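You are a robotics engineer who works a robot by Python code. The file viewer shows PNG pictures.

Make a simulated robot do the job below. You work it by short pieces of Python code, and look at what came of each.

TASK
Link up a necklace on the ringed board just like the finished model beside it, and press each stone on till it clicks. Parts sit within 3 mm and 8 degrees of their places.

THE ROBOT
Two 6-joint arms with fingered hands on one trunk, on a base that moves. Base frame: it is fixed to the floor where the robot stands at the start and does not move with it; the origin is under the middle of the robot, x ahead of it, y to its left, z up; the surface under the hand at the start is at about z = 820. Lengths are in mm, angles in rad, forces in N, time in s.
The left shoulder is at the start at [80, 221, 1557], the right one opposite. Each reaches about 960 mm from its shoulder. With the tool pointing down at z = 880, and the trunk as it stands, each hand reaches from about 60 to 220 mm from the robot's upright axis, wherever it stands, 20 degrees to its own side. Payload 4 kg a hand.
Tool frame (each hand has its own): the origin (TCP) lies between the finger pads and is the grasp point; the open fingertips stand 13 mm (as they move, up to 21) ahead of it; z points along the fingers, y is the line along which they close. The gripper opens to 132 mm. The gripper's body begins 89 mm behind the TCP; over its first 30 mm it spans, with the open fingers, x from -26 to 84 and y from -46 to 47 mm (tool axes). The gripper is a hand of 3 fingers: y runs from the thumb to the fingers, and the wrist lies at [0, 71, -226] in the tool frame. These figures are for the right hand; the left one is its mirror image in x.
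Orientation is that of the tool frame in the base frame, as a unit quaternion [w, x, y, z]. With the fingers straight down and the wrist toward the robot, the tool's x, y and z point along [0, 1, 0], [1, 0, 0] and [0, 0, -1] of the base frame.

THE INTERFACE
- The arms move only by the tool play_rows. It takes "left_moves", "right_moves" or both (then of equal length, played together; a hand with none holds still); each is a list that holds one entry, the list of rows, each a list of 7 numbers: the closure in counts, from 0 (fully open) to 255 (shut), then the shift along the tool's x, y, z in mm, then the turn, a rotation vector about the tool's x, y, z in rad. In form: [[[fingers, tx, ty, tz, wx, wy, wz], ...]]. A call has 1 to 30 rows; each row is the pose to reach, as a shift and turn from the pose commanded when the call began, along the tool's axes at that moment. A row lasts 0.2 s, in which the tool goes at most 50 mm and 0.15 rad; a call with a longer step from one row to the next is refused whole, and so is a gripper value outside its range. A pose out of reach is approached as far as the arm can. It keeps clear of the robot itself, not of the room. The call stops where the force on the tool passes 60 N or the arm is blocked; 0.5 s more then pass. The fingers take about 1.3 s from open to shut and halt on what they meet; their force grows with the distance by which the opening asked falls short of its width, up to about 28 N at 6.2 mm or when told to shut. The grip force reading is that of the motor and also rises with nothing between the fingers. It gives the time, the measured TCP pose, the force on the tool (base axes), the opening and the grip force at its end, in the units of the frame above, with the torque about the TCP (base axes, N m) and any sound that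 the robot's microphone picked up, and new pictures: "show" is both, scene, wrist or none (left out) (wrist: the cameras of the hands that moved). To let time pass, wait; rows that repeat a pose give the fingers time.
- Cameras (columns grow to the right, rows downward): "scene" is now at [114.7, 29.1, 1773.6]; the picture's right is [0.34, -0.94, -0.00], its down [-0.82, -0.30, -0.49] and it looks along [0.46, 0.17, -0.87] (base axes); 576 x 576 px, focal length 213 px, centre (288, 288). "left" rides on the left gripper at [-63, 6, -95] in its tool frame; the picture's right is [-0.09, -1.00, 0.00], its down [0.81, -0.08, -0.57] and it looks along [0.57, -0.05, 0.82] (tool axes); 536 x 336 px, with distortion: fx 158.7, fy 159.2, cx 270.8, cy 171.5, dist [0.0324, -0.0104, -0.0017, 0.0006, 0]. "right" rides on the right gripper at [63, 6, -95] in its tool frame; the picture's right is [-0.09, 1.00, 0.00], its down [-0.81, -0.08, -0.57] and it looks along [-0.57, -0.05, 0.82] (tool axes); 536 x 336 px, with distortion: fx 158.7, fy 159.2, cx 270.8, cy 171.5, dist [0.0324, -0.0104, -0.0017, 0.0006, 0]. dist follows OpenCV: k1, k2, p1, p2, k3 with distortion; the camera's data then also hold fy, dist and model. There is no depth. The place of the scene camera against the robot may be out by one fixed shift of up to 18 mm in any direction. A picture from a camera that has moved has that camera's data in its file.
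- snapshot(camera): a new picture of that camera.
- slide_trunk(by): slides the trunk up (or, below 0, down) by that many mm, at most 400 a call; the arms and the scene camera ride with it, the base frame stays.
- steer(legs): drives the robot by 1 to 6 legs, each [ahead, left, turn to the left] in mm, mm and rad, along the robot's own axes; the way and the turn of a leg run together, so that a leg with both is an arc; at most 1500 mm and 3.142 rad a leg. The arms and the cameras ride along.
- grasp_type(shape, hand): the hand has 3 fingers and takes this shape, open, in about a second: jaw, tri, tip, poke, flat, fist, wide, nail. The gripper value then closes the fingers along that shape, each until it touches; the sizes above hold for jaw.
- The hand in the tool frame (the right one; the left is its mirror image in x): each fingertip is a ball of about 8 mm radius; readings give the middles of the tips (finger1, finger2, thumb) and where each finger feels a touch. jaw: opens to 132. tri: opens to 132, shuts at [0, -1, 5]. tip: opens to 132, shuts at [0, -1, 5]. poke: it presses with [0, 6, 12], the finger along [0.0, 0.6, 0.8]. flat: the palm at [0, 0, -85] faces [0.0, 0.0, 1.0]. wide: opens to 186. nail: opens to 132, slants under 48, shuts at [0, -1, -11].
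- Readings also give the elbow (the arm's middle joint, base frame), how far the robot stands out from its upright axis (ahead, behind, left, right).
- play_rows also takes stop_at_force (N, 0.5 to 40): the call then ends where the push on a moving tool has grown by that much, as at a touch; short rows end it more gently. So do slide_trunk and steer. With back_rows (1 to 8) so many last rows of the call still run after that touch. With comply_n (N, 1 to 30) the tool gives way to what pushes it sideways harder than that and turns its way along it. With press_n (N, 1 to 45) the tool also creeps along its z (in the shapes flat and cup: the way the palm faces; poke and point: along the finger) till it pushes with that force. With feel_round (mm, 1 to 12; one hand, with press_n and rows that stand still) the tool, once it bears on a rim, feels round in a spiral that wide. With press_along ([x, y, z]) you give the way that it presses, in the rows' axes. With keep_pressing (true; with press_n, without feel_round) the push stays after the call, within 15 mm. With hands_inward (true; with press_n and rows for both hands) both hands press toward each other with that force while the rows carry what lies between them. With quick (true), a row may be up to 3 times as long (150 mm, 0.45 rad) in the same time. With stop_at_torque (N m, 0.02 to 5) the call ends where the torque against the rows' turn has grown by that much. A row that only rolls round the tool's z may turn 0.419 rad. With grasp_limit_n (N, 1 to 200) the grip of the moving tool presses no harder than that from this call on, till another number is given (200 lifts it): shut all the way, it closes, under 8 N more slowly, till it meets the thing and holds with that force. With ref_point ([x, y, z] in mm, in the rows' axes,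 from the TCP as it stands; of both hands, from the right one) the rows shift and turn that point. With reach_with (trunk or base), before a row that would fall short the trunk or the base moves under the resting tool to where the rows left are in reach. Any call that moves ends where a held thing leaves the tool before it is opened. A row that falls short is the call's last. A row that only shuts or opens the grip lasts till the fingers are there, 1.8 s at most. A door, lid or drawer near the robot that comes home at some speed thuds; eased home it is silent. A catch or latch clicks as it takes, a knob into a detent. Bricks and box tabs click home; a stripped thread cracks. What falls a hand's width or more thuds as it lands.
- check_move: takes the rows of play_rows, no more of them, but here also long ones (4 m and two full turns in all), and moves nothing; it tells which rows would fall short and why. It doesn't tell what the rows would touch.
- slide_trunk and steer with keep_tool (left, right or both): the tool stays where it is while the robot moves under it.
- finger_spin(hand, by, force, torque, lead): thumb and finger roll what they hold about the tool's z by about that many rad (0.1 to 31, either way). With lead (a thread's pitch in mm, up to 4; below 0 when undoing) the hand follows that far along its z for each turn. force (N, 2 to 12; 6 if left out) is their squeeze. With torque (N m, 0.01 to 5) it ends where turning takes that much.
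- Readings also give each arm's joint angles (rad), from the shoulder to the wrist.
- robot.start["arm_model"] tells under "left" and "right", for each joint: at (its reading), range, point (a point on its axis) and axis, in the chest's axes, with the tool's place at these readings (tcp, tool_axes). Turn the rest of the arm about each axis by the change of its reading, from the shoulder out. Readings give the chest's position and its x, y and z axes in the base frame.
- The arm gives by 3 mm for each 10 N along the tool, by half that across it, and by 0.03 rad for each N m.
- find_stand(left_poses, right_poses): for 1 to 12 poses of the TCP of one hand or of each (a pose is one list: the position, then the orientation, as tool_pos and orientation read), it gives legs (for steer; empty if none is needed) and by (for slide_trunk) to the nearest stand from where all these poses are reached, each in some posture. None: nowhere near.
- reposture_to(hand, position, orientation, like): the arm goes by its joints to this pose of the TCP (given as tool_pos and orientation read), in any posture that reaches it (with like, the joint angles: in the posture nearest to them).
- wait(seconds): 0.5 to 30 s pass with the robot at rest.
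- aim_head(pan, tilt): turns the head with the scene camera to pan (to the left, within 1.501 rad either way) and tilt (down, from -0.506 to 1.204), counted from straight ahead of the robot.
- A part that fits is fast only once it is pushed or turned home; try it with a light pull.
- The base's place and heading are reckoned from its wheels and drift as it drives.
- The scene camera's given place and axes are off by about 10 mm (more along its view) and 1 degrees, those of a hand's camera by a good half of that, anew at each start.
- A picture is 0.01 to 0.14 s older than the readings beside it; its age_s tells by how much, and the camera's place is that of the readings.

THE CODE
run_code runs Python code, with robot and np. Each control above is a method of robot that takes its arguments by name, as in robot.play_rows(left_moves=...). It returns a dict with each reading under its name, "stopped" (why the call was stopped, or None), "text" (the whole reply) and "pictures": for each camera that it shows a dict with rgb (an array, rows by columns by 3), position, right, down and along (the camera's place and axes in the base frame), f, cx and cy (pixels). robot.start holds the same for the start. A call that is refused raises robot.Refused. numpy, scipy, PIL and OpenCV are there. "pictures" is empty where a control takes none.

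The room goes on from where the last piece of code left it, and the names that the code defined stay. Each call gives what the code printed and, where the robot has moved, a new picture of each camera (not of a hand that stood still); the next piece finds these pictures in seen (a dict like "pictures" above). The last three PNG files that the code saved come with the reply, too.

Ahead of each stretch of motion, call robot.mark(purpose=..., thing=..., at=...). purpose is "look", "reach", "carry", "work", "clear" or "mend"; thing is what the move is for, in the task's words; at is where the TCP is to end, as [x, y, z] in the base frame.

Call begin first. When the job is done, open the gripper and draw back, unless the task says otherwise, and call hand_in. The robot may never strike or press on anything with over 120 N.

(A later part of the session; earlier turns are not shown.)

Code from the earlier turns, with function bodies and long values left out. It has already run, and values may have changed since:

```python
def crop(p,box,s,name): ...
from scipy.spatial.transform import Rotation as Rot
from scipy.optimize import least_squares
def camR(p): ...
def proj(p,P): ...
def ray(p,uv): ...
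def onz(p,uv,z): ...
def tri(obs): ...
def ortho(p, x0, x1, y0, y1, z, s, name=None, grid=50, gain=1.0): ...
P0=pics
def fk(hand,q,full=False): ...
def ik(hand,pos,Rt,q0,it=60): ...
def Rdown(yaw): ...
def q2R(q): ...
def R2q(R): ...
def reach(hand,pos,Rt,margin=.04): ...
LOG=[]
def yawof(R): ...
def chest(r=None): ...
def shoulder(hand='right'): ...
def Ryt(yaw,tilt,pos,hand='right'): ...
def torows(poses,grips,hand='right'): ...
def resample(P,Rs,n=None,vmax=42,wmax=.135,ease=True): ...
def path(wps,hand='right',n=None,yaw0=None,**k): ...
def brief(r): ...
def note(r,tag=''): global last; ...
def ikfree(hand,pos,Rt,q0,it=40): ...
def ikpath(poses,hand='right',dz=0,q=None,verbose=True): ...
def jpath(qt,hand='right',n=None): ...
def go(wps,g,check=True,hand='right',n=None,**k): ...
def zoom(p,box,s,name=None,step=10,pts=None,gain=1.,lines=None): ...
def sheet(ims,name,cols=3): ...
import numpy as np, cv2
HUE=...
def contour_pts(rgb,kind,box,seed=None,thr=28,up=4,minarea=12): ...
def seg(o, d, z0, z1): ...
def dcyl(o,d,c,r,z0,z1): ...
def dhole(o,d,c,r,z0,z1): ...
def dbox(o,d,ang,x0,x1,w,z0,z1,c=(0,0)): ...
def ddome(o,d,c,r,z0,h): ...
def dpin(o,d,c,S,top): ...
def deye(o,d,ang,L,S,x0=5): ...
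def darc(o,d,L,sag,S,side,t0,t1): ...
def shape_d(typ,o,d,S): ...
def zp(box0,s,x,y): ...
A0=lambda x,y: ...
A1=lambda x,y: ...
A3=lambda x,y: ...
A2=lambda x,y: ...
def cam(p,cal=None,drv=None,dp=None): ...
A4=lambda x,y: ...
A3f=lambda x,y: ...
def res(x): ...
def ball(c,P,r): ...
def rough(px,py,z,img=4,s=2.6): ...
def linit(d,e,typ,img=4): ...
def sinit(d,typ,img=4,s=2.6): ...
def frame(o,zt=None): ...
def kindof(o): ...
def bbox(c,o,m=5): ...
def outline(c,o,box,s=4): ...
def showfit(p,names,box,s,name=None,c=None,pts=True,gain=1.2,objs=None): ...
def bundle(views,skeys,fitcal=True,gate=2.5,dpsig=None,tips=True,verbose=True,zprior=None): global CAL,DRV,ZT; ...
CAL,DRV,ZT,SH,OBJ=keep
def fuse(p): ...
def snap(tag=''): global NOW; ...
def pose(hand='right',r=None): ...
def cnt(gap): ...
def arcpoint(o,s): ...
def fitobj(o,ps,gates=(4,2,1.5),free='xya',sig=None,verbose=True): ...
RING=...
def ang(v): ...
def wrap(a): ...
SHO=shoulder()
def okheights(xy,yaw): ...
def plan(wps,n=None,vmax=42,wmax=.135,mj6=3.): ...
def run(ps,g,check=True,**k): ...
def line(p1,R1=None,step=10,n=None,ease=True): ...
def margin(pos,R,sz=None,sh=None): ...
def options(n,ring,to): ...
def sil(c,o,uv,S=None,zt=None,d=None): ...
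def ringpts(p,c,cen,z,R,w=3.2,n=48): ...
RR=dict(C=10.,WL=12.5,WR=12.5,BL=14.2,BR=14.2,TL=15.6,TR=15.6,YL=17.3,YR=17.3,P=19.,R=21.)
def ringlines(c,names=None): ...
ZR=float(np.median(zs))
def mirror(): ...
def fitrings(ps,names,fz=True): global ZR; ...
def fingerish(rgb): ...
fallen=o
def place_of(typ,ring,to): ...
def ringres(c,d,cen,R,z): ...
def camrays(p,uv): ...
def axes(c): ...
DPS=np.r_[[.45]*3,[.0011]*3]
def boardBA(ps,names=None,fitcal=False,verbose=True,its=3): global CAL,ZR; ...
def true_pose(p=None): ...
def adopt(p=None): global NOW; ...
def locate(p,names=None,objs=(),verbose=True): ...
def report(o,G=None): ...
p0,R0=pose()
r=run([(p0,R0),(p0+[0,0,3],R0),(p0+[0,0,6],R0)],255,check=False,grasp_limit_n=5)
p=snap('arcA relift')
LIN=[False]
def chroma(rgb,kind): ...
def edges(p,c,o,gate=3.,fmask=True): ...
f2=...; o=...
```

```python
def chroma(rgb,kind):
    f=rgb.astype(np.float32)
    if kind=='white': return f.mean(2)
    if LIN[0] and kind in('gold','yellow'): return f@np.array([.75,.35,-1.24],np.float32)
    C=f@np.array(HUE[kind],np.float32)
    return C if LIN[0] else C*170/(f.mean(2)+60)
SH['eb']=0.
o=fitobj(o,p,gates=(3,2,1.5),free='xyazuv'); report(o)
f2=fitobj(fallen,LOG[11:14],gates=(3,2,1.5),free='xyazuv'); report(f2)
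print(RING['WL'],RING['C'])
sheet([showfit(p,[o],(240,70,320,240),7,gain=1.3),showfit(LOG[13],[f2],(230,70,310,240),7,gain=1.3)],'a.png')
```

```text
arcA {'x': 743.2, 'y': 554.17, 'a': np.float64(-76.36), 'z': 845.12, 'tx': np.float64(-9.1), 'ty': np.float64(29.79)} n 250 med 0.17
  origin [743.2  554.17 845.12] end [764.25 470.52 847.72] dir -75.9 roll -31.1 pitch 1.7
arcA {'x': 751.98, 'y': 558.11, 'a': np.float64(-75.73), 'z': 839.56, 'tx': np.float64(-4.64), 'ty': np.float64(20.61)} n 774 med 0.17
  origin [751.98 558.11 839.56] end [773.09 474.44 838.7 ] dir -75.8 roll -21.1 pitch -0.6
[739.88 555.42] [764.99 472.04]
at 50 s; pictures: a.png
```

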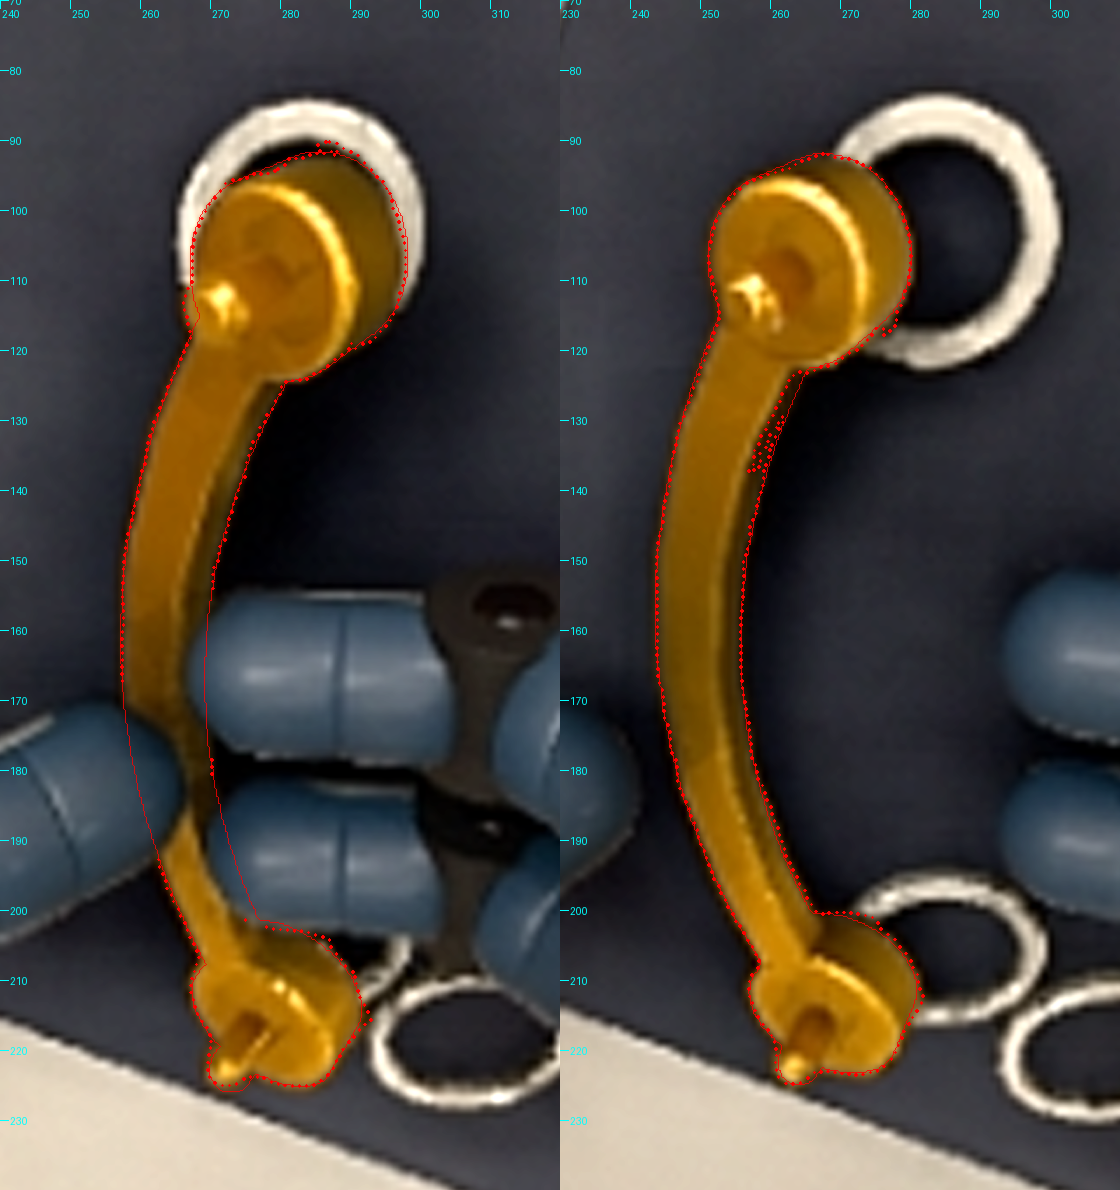

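```python
def rigid(a0,b0,a1,b1):
    """planar move that takes points a0,b0 onto a1,b1"""
    a0,b0,a1,b1=[np.array(v[:2],float) for v in(a0,b0,a1,b1)]
    th=np.radians(wrap(ang(b1-a1)-ang(b0-a0))); Q=Rot.from_rotvec([0,0,th]).as_matrix()
    t=np.r_[(a1+b1)/2,0]-Q@np.r_[(a0+b0)/2,0]; return Q,t
Q,t=rigid((743.0,555.0),(764.2,470.9),RING['WL']+[.8,.25],RING['C']+[.8,.25])
p0,R0=pose(); p1=Q@p0+t; R1=Q@R0; print(p1-p0,margin(p1,R1))
robot.mark(purpose='mend',thing='first arc link',at=list(p1-[0,0,5]))
r=run([(p1,R1),(p1-[0,0,2.5],R1),(p1-[0,0,5],R1),(p1-[0,0,5],R1)],255)
p=snap('arcA set'); locate(p); adopt(); print(pose()[0])
o=fitobj(dict(o,z=o['z']-4),p,gates=(6,3,2,1.5),free='xyazuv'); report(o)
showfit(p,[o],(240,70,320,240),7,'a.png',gain=1.3,pts=False)
```

```text
[-0.69  1.5   0.  ] (np.float64(65.1), np.float64(2.6), 111)
ik err max 0.0 qmin [-0.52  0.23  0.    1.32 -0.12 -0.87 -2.95] qmax [-0.52  0.23  0.    1.34 -0.12 -0.86 -2.95] end [-0.52  0.23  0.    1.32 -0.12 -0.86 -2.95]
t 51.1 stop None | pos [763.4 522.4 834.4] yaw -159.4 z [ 0.  0. -1.] F [-0.2, -0.6, 4.4] gap 1.8 grip 4.6 {'right_touch': [[13.3, 1.8, -6.1], [-12.9, 1.5, -6.9], [-1.1, -4.1, -5.7]]}
located: dp [ 0.04  0.27  0.26 -0.3  -0.39 -0.26] n 250 med 0.06 ['C', 'BL', 'TL', 'P', 'YR', 'TR', 'BR', 'WR', 'R']
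[763.09 522.31 834.66]
arcA {'x': 740.67, 'y': 555.62, 'a': np.float64(-73.55), 'z': 841.29, 'tx': np.float64(-10.81), 'ty': np.float64(29.05)} n 239 med 0.14
  origin [740.67 555.62 841.29] end [765.9  473.15 844.36] dir -73.0 roll -30.9 pitch 2.0
at 51 s; pictures: scene, right, a.png
```

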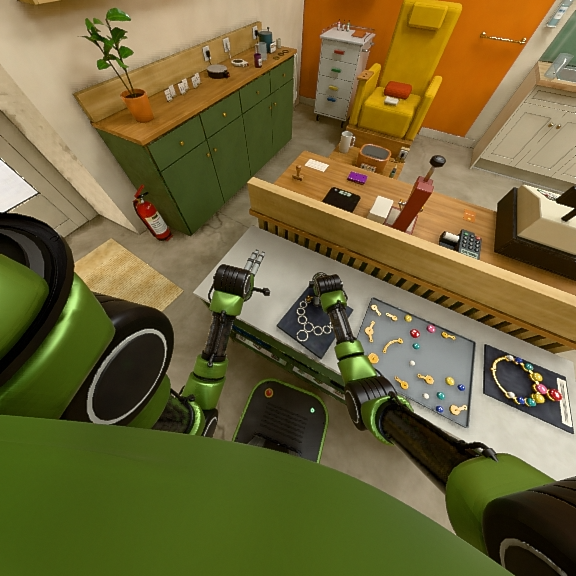

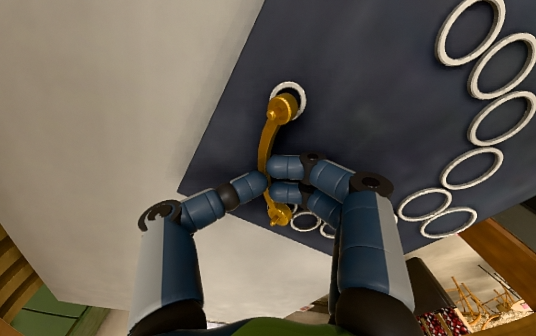

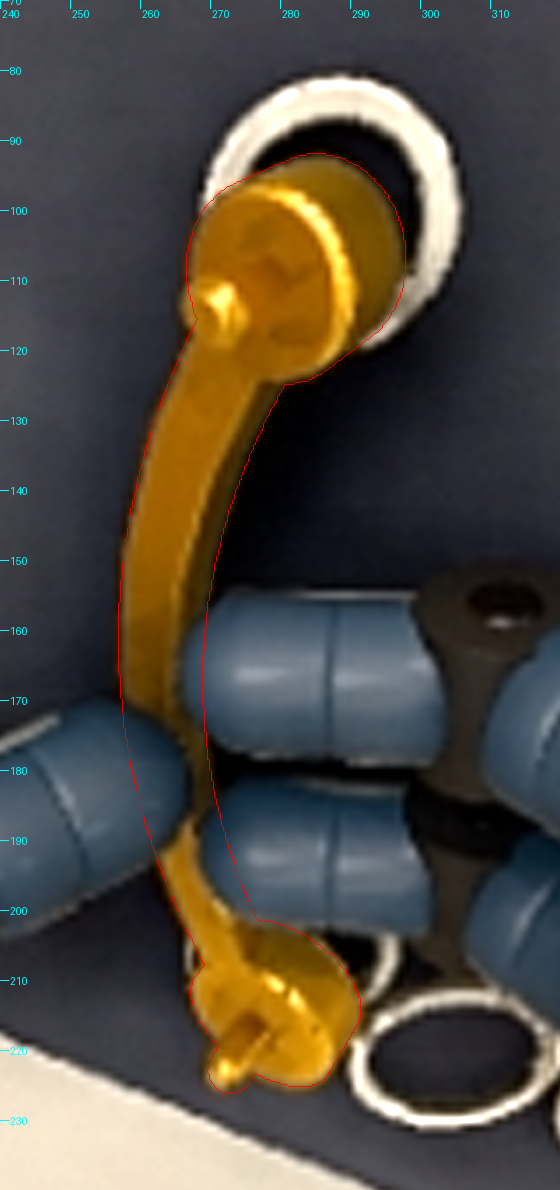

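```python
p0,R0=pose()
robot.mark(purpose='clear',thing='first arc link',at=list(p0+[0,0,22]))
r=run([(p0+[0,0,z],R0) for z in (0.5,1,2,10,20)],[cnt(g) for g in (10,18,24,24,24)],check=False)
p=snap('arcA released'); locate(p); adopt(); print(pose()[0])
GA=place_of('arcA','WL','C')
o=fitobj(dict(GA,tx=0.,ty=0.),p,gates=(6,3,2,1.5),free='xyazuv'); report(o)
showfit(p,[o],(240,60,330,230),7,'a.png',gain=1.3,pts=False)
```

```text
t 54.6 stop None | pos [762.7 522.7 853.7] yaw -159.4 z [ 0.  0. -1.] F [-0.4, 0.0, 0.3] gap 24.0 grip 0.0 {}
located: dp [ 0.16 -0.98 -0.62  0.38  0.3  -0.8 ] n 223 med 0.06 ['BL', 'TL', 'P', 'YR', 'TR', 'BR', 'WR', 'R']
[763.21 521.47 852.13]
arcA {'x': 739.17, 'y': 554.36, 'a': np.float64(-72.78), 'z': 839.37, 'tx': np.float64(-2.09), 'ty': np.float64(7.87)} n 305 med 0.24
  origin [739.17 554.36 839.37] end [764.69 471.92 838.86] dir -72.8 roll -8.1 pitch -0.3
at 55 s; pictures: scene, right, a.png
```

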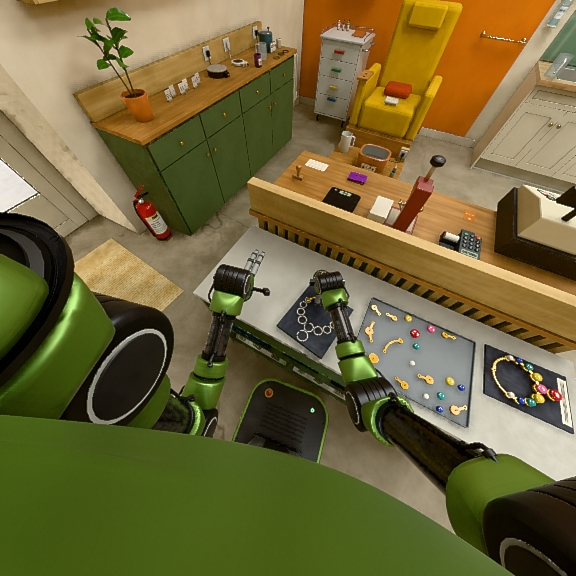

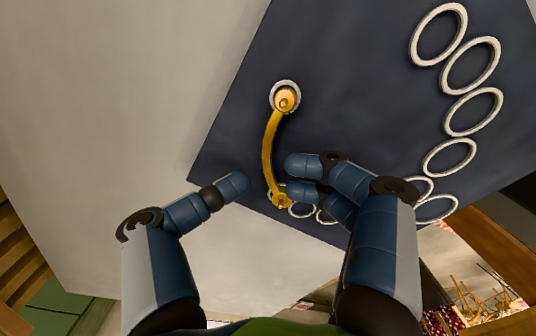

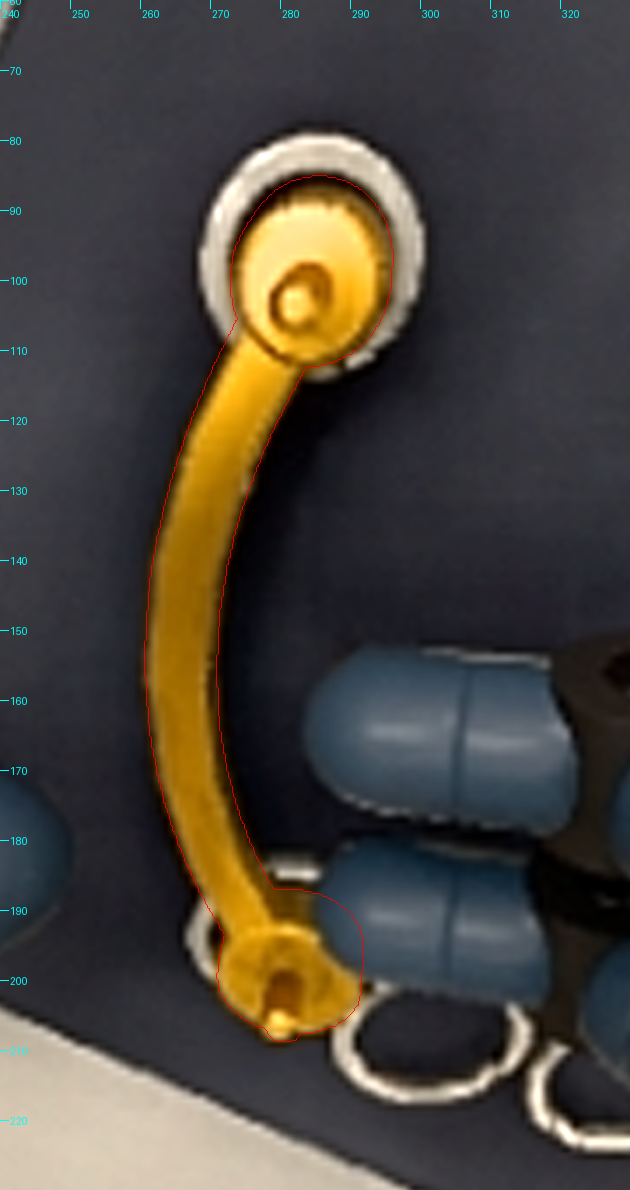

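```python
def sil(c,o,uv,S=None,zt=None,d=None):
    S=S or SH; t,R=frame(o,zt); d=ray(c,uv) if d is None else d
    oo=np.broadcast_to((c['position']-t)@R,d.shape)
    rng=(c['position'][2]-t[2]-6)/np.maximum(-d[:,2],.15)
    return shape_d(o['typ'],oo,d@R,S)*c['f']/rng-(S['es'] if o['typ'][0]=='s' else S['eb'])-o.get('e',0.)
KEY=dict(x='x',y='y',a='a',z='z',u='tx',v='ty',e='e')
def fitobj(o,ps,gates=(4,2,1.5),free='xya',prior=None,verbose=True):
    o=dict(o); ps=ps if isinstance(ps,list) else [ps]; keys=[KEY[k] for k in free]; prior=prior or {}
    for k in keys: o.setdefault(k,0.)
    if 'z' in keys and isinstance(o['z'],str): o['z']=ZT
    for gate in gates:
        ob=[]
        for p in ps:
            c=cam(p,dp=p.get('dp')); uv=edges(p,c,o,gate)
            if len(uv): ob.append((c,ray(c,uv)))
        sc=gate/5
        def f(x):
            q=dict(o); q.update(zip(keys,x)); r=np.concatenate([sil(c,q,None,d=d) for c,d in ob])
            return np.r_[np.sign(r)*np.sqrt(np.log1p((r/sc)**2))*sc/.6,[(q[KEY[k]]-m_)/s_ for k,(m_,s_) in prior.items()]]
        s=least_squares(f,np.array([o[k] for k in keys],float),x_scale=[1 if k in'xyze' else .03 for k in keys])
        o.update(zip(keys,map(float,s.x)))
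    if verbose:
        sd=np.sqrt(np.abs(np.diag(np.linalg.pinv(s.jac.T@s.jac))))
        print(o['typ'],' '.join('%s=%.2f(%.2f)'%((k,np.degrees(o[k]),np.degrees(e)) if k in('a','tx','ty') else (k,o[k],e)) for k,e in zip(keys,sd)),'n',len(s.fun),'med %.2f'%(np.median(np.abs(s.fun))*.6))
    return o
o=fitobj(o,p,gates=(2,1.5),free='xyazuve'); report(o)
f2=fitobj(fallen,LOG[11:14],gates=(3,2,1.5),free='xyazuve'); report(f2)
c=cam(p,dp=p['dp'])
def keypts(c,o):
    t,R=frame(o); L=SH['Larc']
    return proj(c,np.array([[0,0,8],[0,0,15.5],[L,0,8],[L,0,14]])@R.T+t)
sheet([zoom(p,(260,72,310,122),12,pts=keypts(c,q),lines=outline(c,q,(255,70,310,125))) for q in (o,GA)]+[zoom(p,(255,170,305,220),12,pts=keypts(c,q),lines=outline(c,q,(250,165,310,225))) for q in (o,GA)],'a.png',cols=2)
```

```text
arcA x=739.22(0.12) y=553.70(0.28) a=-72.81(0.13) z=840.52(0.38) tx=-4.48(0.71) ty=9.64(1.01) e=-0.45(0.09) n 297 med 0.20
  origin [739.22 553.7  840.52] end [764.91 471.34 842.66] dir -72.7 roll -10.5 pitch 1.4
arcA x=751.97(0.06) y=558.27(0.12) a=-75.72(0.08) z=839.24(0.18) tx=-4.28(0.33) ty=19.92(0.56) e=0.10(0.04) n 751 med 0.18
  origin [751.97 558.27 839.24] end [773.06 474.59 838.11] dir -75.9 roll -20.4 pitch -0.8
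at 55 s; pictures: a.png
```

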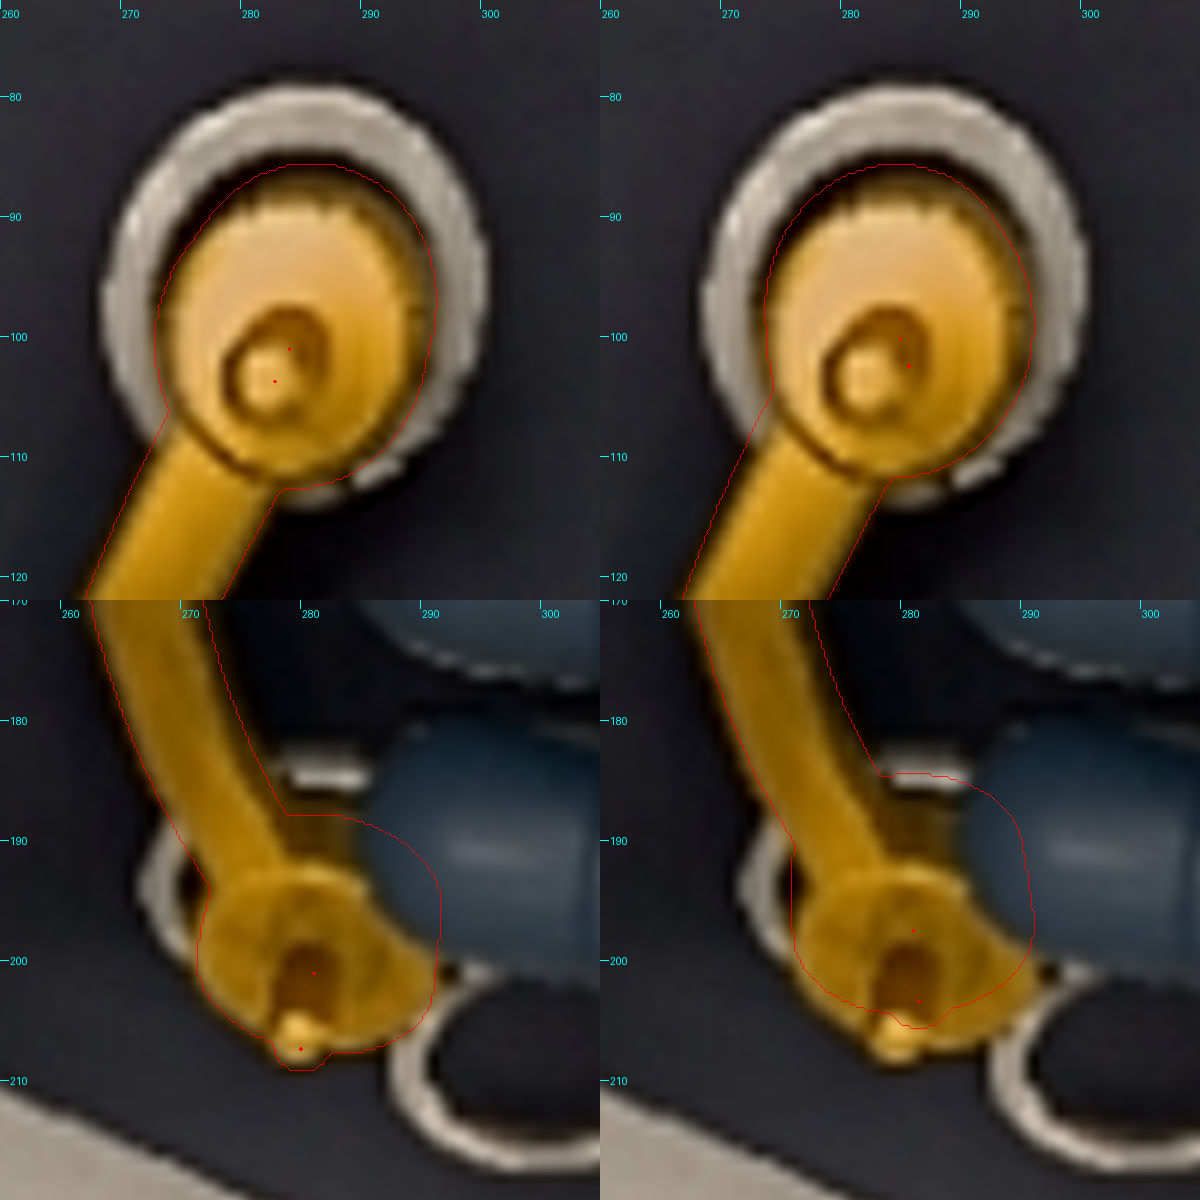

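```python
ZB=835.1
u=(RING['C']-RING['WL'])/np.linalg.norm(RING['C']-RING['WL']); nout=np.array([-u[1],u[0]])
for z in (843,844.5,846):
    k=onz(c,(284.1,100.0),z)[:2]-1.7*nout; d=onz(c,(281.1,199.5),z+.5)[:2]-1.7*nout
    print(z,'len %.2f'%np.linalg.norm(k-d),'knob along/out',np.array([(k-RING['C'])@u,(k-RING['C'])@nout]),'disc',np.array([(d-RING['WL'])@u,(d-RING['WL'])@nout]))
# ring section from the near views
for i,k in [(13,'C'),(13,'WR'),(13,'BR'),(13,'YR')]:
    pp=LOG[i]; cc=cam(pp,dp=pp['dp']); 
sheet([ortho(cam(LOG[13],dp=LOG[13]['dp']),RING[k][0]-20,RING[k][0]+20,RING[k][1]-20,RING[k][1]+20,ZR,15,grid=5,gain=1.2) for k in ('C','WR')]+[ortho(c,RING[k][0]-20,RING[k][0]+20,RING[k][1]-20,RING[k][1]+20,ZR,15,grid=5,gain=1.2) for k in ('C','WL')],'a.png',cols=2)
```

```text
843 len 88.15 knob along/out [-0.51 -1.04] disc [-1.58 -1.63]
844.5 len 86.92 knob along/out [-0.2  -0.93] disc [-0.05 -1.5 ]
846 len 85.70 knob along/out [ 0.11 -0.81] disc [ 1.48 -1.37]
at 55 s; pictures: a.png
```

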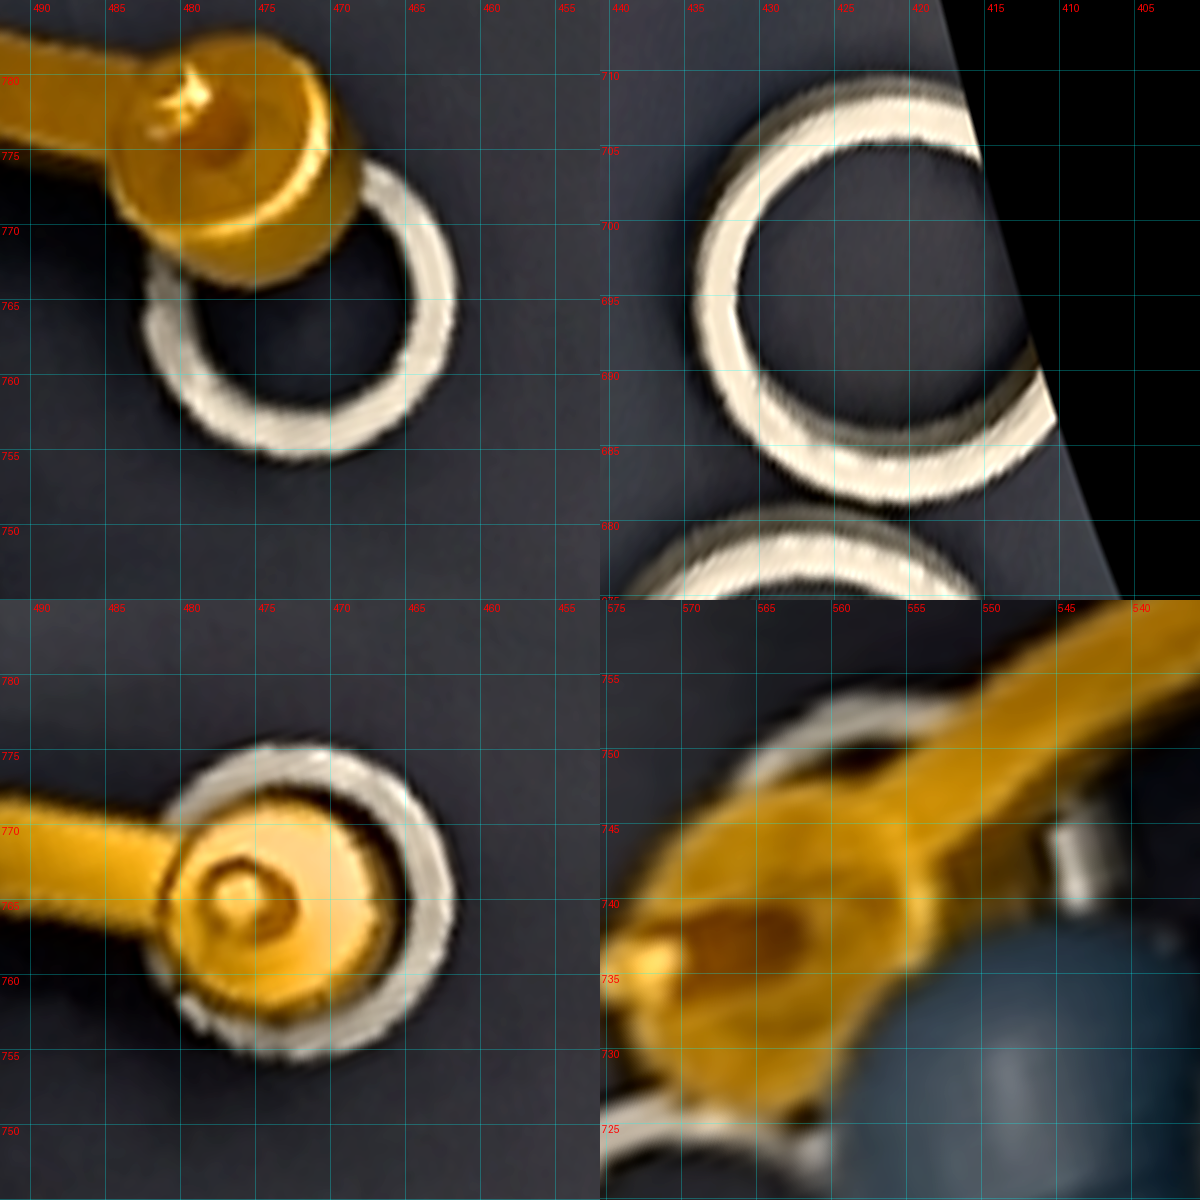

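```python
GA=place_of('arcA','WL','C'); h,tang=arcpoint(GA,-3); h[2]=833.0
Rg=pose()[1]; print(yawof(Rg),tang-90)
robot.mark(purpose='mend',thing='first arc link',at=list(h))
ps=line(h,Rg,step=7)
r=run(ps+[(h,Rg)]*2,[cnt(20)]*(len(ps)+1)+[255],check=False,grasp_limit_n=4)
p=snap('arcA pinch2'); locate(p); adopt(); print(pose()[0],h); c=cam(p,dp=p['dp'])
o=fitobj(o,p,gates=(4,2,1.5),free='xyazuve',prior=dict(z=(837,.5))); report(o)
sheet([ortho(c,RING[k][0]-20,RING[k][0]+20,RING[k][1]-20,RING[k][1]+20,844.5,15,grid=5,gain=1.2) for k in ('C','WL')],'a.png',cols=2)
```

```text
-159.32035454291028 -160.99576173161103
t 57.1 stop None | pos [763.9 520.9 836.1] yaw -159.4 z [ 0.  0. -1.] F [-0.5, 0.2, 2.2] gap 2.2 grip 3.8 {'right_touch': [[12.6, 1.8, -6.9], [-13.3, 2.1, -6.5], [0.2, -4.0, -6.9]]}
located: dp [-0.6   0.3  -0.81  0.45 -0.31  0.56] n 264 med 0.05 ['C', 'BL', 'TL', 'P', 'YR', 'TR', 'BR', 'WR', 'R']
[763.77 520.54 834.51] [763.68 520.63 833.  ]
arcA x=738.96(0.13) y=557.09(0.27) a=-71.93(0.13) z=838.52(0.33) tx=-7.79(0.58) ty=27.42(0.70) e=0.94(0.14) n 231 med 0.24
  origin [738.96 557.09 838.52] end [765.35 474.94 836.93] dir -72.2 roll -28.5 pitch -1.1
at 57 s; pictures: scene, right, a.png
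```

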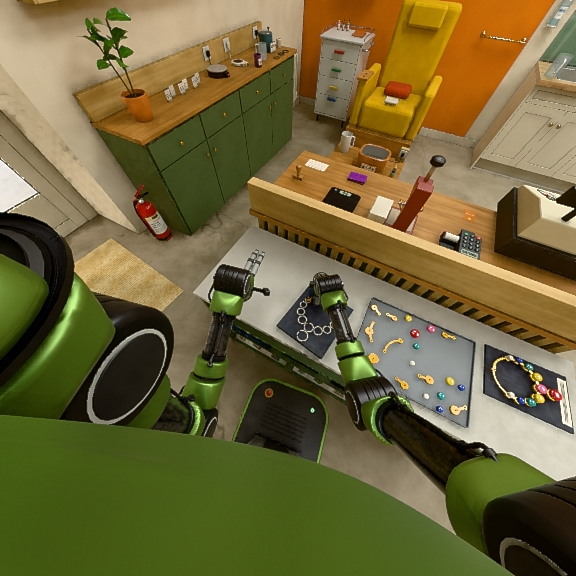

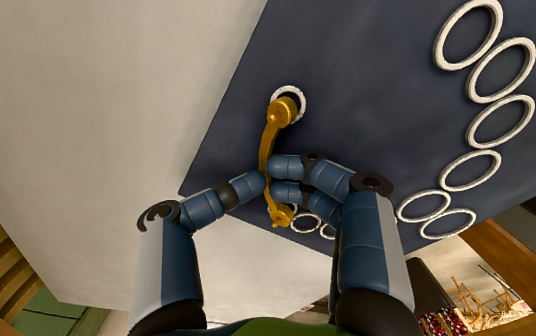

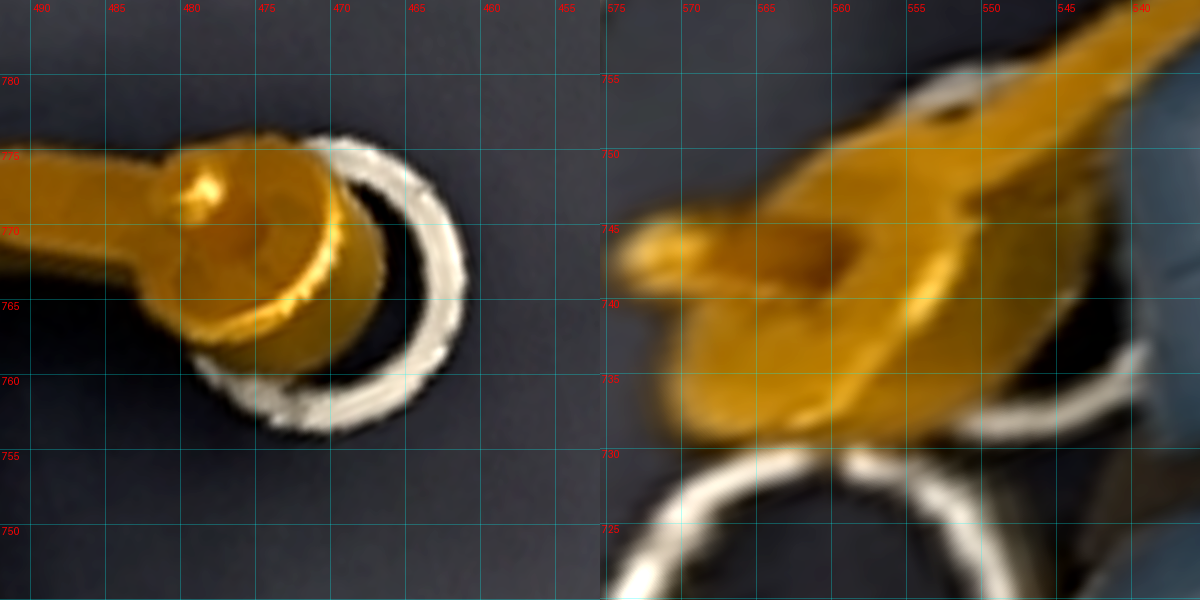

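```python
i_set=[i for i,q in enumerate(LOG) if q['tag']=='arcA set'][0]
oo=dict(o,e=0.,z=841.)
pr=dict(z=(841,.3))
a=fitobj(oo,LOG[i_set],gates=(4,2,1.5),free='xyazuv',prior=pr); report(a)
b=fitobj(oo,p,gates=(4,2,1.5),free='xyazuv',prior=pr); report(b)
def ends(o):
    t,R=frame(o); return t,t+R@[SH['Larc'],0,0]
a0,a1=ends(a); b0,b1=ends(b)
Q,t=rigid(b0,b1,a0[:2]+1.6*nout,a1[:2]+1.05*nout+.1*u)
p0,R0=pose(); p1=Q@p0+t; R1=Q@R0; print(p1-p0,yawof(R1))
r=run([(p0+[0,0,1.5],R0),(p1+[0,0,1.5],R1),(p1+[0,0,.5],R1),(p1+[0,0,.5],R1)],255,check=False)
p=snap('arcA set2'); locate(p); adopt(); print(pose()[0],p1)
b=fitobj(b,p,gates=(4,2,1.5),free='xyazuv',prior=pr); report(b); b0,b1=ends(b)
print('vs last release: disc',np.array([(b0-a0)[:2]@u,(b0-a0)[:2]@nout]),'knob',np.array([(b1-a1)[:2]@u,(b1-a1)[:2]@nout]))
```

```text
arcA x=740.65(0.10) y=555.77(0.13) a=-73.50(0.11) z=841.13(0.16) tx=-10.50(0.35) ty=28.83(0.66) n 232 med 0.17
  origin [740.65 555.77 841.13] end [765.85 473.28 843.83] dir -73.0 roll -30.6 pitch 1.8
arcA x=739.37(0.10) y=555.21(0.14) a=-72.16(0.11) z=841.03(0.16) tx=-10.23(0.40) ty=26.91(0.69) n 231 med 0.17
  origin [739.37 555.21 841.03] end [766.33 473.26 843.19] dir -71.8 roll -28.7 pitch 1.4
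[1.85 0.32 0.  ] -160.94958179784254
t 58.3 stop None | pos [765.4 521.7 835.7] yaw -161.0 z [-0.    0.01 -1.  ] F [-0.5, -0.5, 2.4] gap 0.9 grip 3.5 {'right_touch': [[10.9, 1.3, -5.4], [-13.2, 1.5, -7.0], [-0.1, -4.2, -6.4]]}
located: dp [-0.44 -0.19 -0.01  1.11  0.23  0.76] n 252 med 0.07 ['C', 'BL', 'TL', 'YL', 'P', 'YR', 'TR', 'BR', 'WR', 'R']
[765.22 521.11 835.16] [765.62 520.86 834.51]
arcA x=741.62(0.09) y=556.85(0.14) a=-71.95(0.12) z=841.39(0.18) tx=-10.16(0.40) ty=31.84(0.51) n 217 med 0.21
  origin [741.62 556.85 841.39] end [768.28 474.78 841.09] dir -72.0 roll -33.4 pitch -0.2
vs last release: disc [-0.75  1.25] knob [-0.73  2.76]
at 58 s; pictures: scene
```

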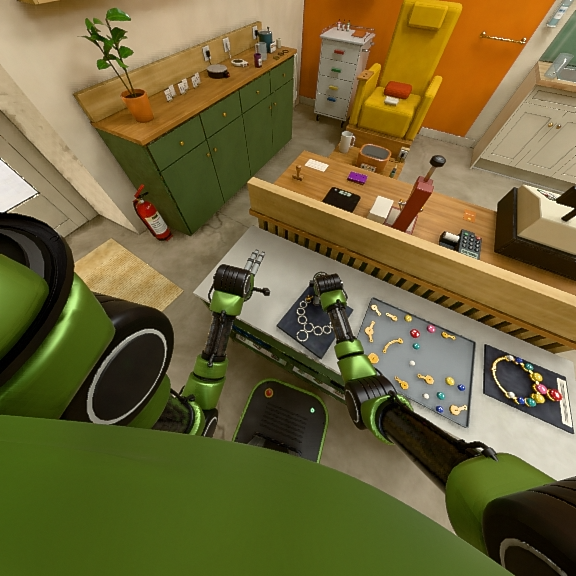

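```python
sheet([showfit(LOG[i_set],[a],(245,70,315,235),7,gain=1.3,pts=False),showfit(p,[b],(245,70,315,235),7,gain=1.3,pts=False)],'a.png')
```

```text
at 58 s; pictures: a.png
```

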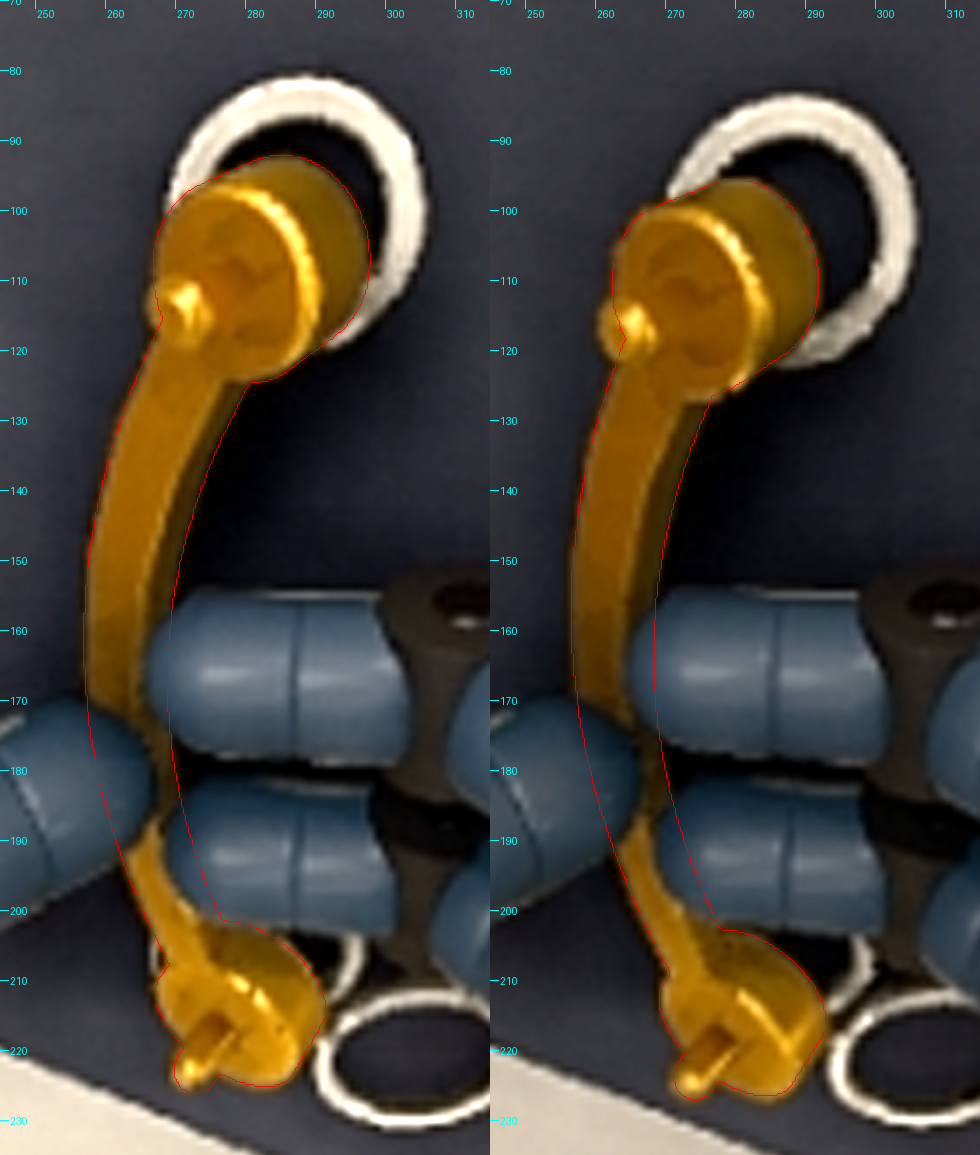

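```python
Q,t=rigid(b0,b1,a0[:2]+1.4*nout,a1[:2]+.9*nout+.1*u)
p0,R0=pose(); p1=Q@p0+t; R1=Q@R0; print(p1-p0,yawof(R1))
r=run([(p1,R1),(p1,R1)],255,check=False)
p=snap('arcA set3'); locate(p); adopt(); print(pose()[0],p1)
b=fitobj(b,p,gates=(4,2,1.5),free='xyazuv',prior=pr); report(b); b0,b1=ends(b)
print('vs last release: disc',np.array([(b0-a0)[:2]@u,(b0-a0)[:2]@nout]),'knob',np.array([(b1-a1)[:2]@u,(b1-a1)[:2]@nout]))
sheet([showfit(LOG[i_set],[a],(245,70,315,235),7,gain=1.3,pts=False),showfit(p,[b],(245,70,315,235),7,gain=1.3,pts=False)],'a.png')
```

```text
[-0.47 -1.25  0.  ] -162.3762027774859
t 59.1 stop None | pos [765.9 521.2 835.9] yaw -162.6 z [-0.  0. -1.] F [-1.0, 1.2, 1.3] gap 0.4 grip 3.7 {'right_touch': [[6.6, 1.4, -4.1], [-14.3, 1.8, -5.7], [1.1, -5.0, -5.9]]}
located: dp [ 0.09 -0.66  0.43 -0.28  0.72 -1.71] n 254 med 0.06 ['C', 'BL', 'TL', 'YL', 'P', 'YR', 'TR', 'BR', 'WR', 'R']
[765.22 520.45 835.52] [764.75 519.86 835.16]
arcA x=741.78(0.09) y=556.46(0.14) a=-72.14(0.12) z=841.36(0.18) tx=-10.36(0.37) ty=31.48(0.49) n 216 med 0.16
  origin [741.78 556.46 841.36] end [768.34 474.34 841.65] dir -72.1 roll -33.1 pitch 0.2
vs last release: disc [-0.33  1.28] knob [-0.3   2.69]
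at 59 s; pictures: scene, a.png
```

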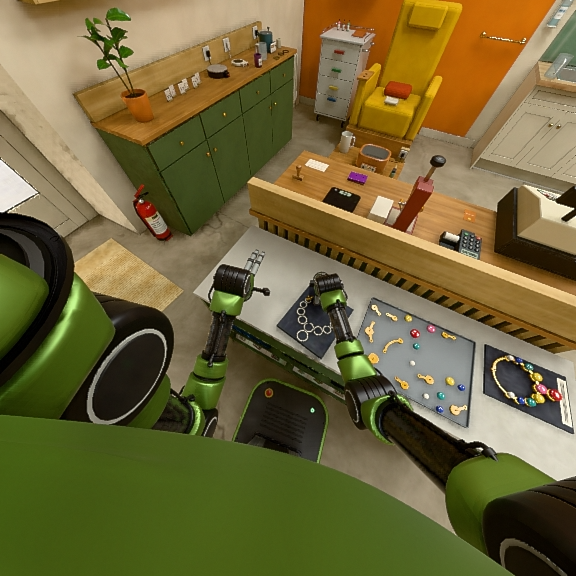

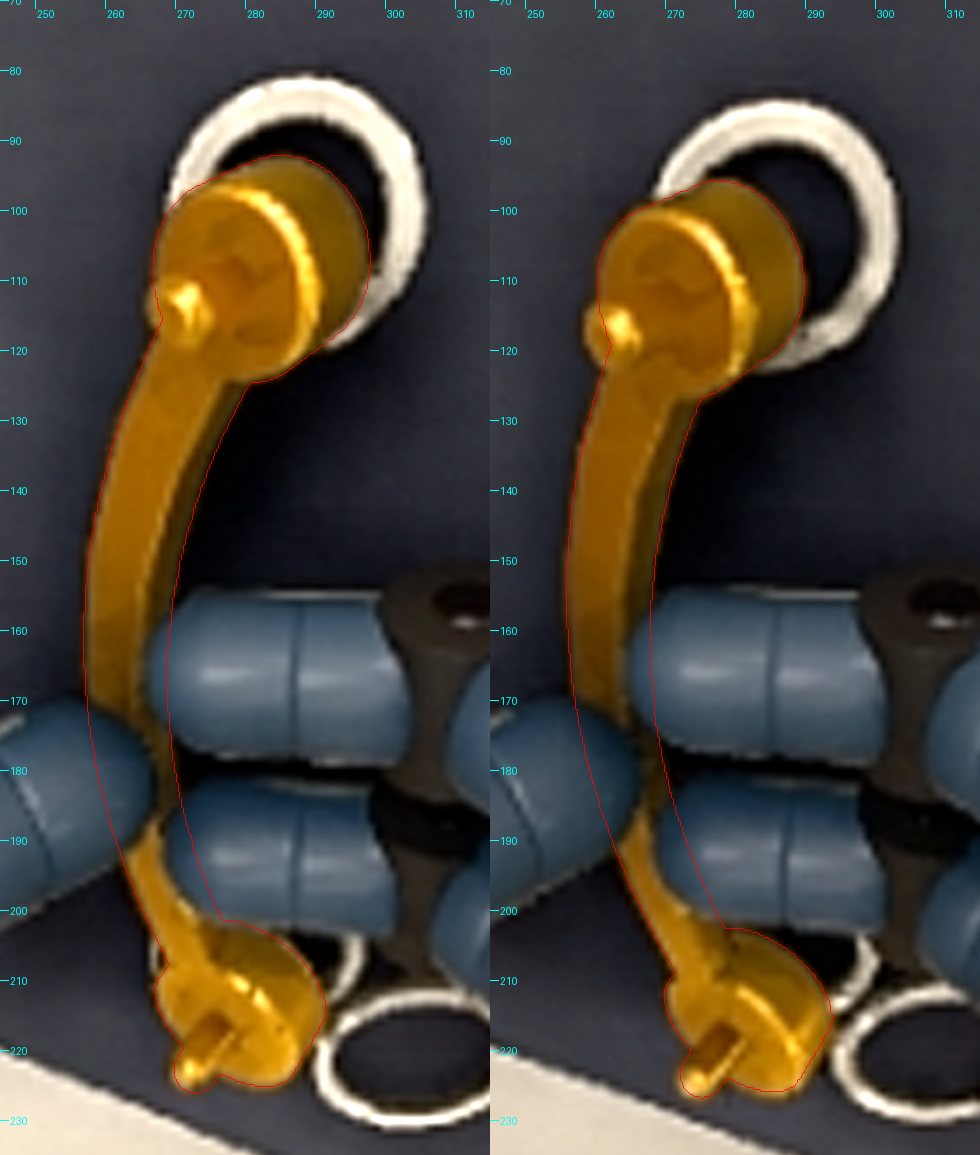

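```python
p0,R0=pose()
r=run([(p0+[0,0,z],R0) for z in (0,0,0)],[cnt(g) for g in (8,16,20)],check=False)
p=snap('arcA released2'); locate(p); adopt(); print(pose()[0]); c=cam(p,dp=p['dp'])
o=fitobj(dict(GA,tx=0.,ty=0.),p,gates=(6,3,2,1.5),free='xyazuv'); report(o)
sheet([showfit(p,[o],(245,70,315,235),7,gain=1.3,pts=False),showfit(p,[GA],(245,70,315,235),7,gain=1.3,pts=False)],'a.png')
```

```text
t 60.8 stop None | pos [765.6 519.5 836.3] yaw -162.7 z [-0.  0. -1.] F [-0.3, 0.3, 0.3] gap 19.7 grip 0.3 {}
located: dp [-0.29 -0.08 -1.04 -0.01  0.86 -0.9 ] n 229 med 0.06 ['BL', 'TL', 'P', 'YR', 'TR', 'BR', 'WR', 'R']
[765.27 520.02 834.5 ]
arcA x=739.87(0.11) y=554.31(0.16) a=-72.87(0.10) z=837.23(0.18) tx=-0.94(0.41) ty=0.35(0.81) n 353 med 0.26
  origin [739.87 554.31 837.23] end [765.29 471.84 838.43] dir -72.9 roll -0.6 pitch 0.8
at 61 s; pictures: scene, right, a.png
```

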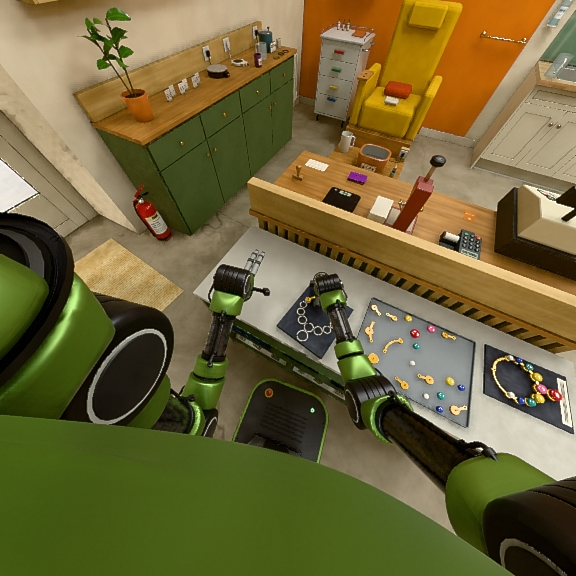

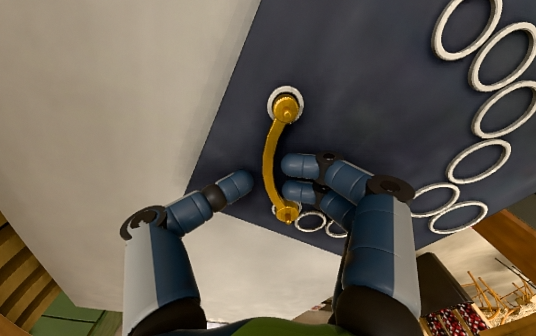

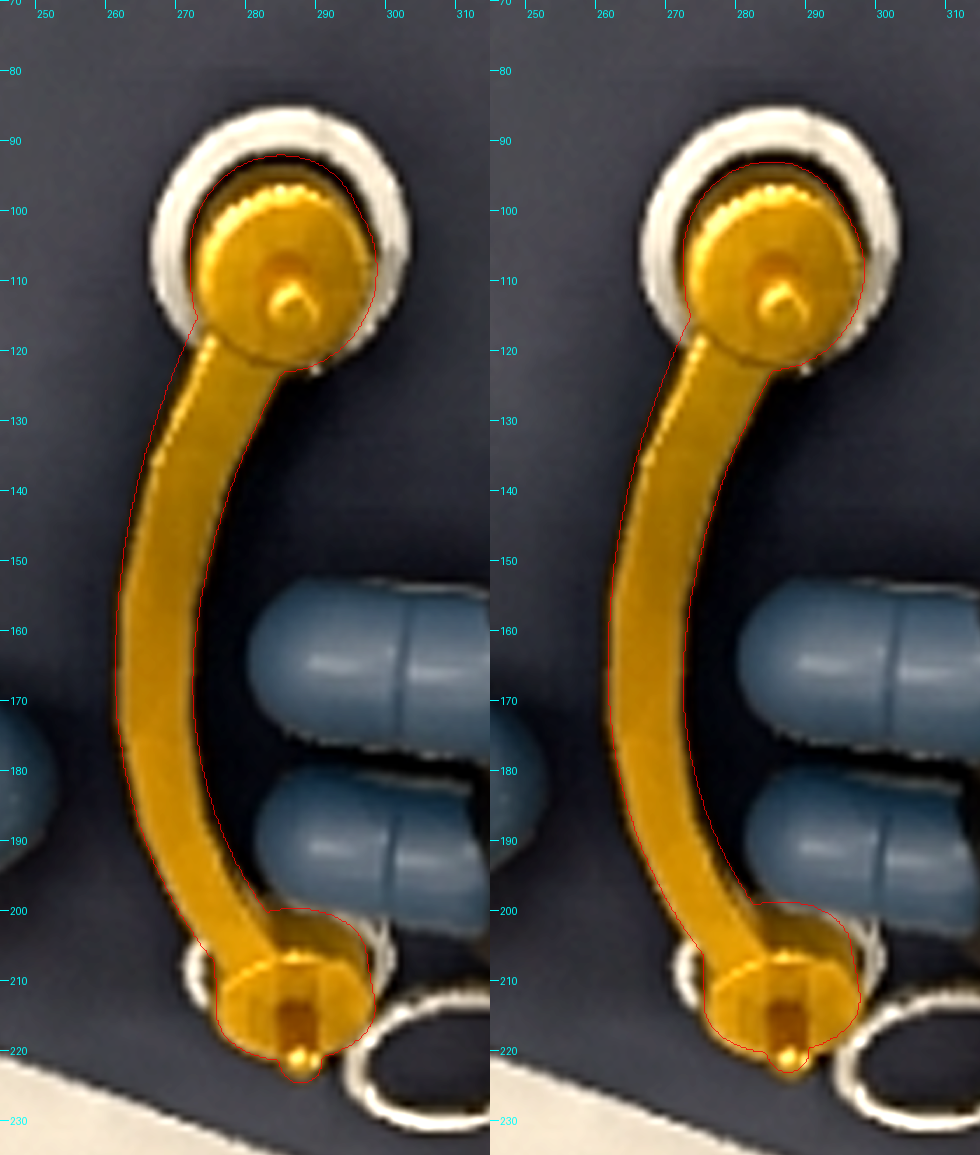

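```python
PLACED={'arcA':GA}
vs=[LOG[i] for i in (1,3,4,6,7,9,10)]
ob_=fitobj(dict(OBJ['arcB'],z=ZT),vs,gates=(3,2,1.5),free='xyazuv'); report(ob_)
ob0=fitobj(OBJ['arcB'],vs,gates=(3,2,1.5),free='xya')
sheet([showfit(LOG[10],[ob_],(160,130,210,205),10,gain=1.3,pts=False),zoom(LOG[10],(160,130,210,205),10,gain=1.3),zoom(LOG[4],(185,200,235,275),10,gain=1.3)],'a.png')
sheet([zoom(LOG[2],(170,50,230,130),10,gain=1.3),zoom(P0['left'],(350,60,420,145),9.4,gain=1.7)],'b.png')
for s in (-20,-15,-10):
    g,tg=arcpoint(ob0,s); GB=place_of('arcB','WR','C'); h,th=arcpoint(GB,s)
    print(s,okheights(g[:2],tg-90),okheights(h[:2],th-90),wrap(tg-90-ang(g[:2]-SHO[:2])),wrap(th-90-ang(h[:2]-SHO[:2])))
```

```text
arcB x=689.17(0.10) y=157.11(0.30) a=137.60(0.17) z=825.03(0.29) tx=1.32(0.53) ty=-1.79(0.53) n 785 med 0.15
  origin [689.17 157.11 825.03] end [625.45 215.32 824.38] dir 137.6 roll -2.2 pitch -0.4
arcB x=689.21(0.05) y=156.57(0.07) a=137.72(0.12) n 784 med 0.16
-20 (1520, 1560) (1380, 1560) 46.042943603886044 -88.26111392761734
-15 (1520, 1560) (1380, 1560) 49.30804377477884 -84.55784774363138
-10 (1510, 1560) (1380, 1560) 52.599639884420014 -80.89310954780608
at 61 s; pictures: a.png, b.png
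```

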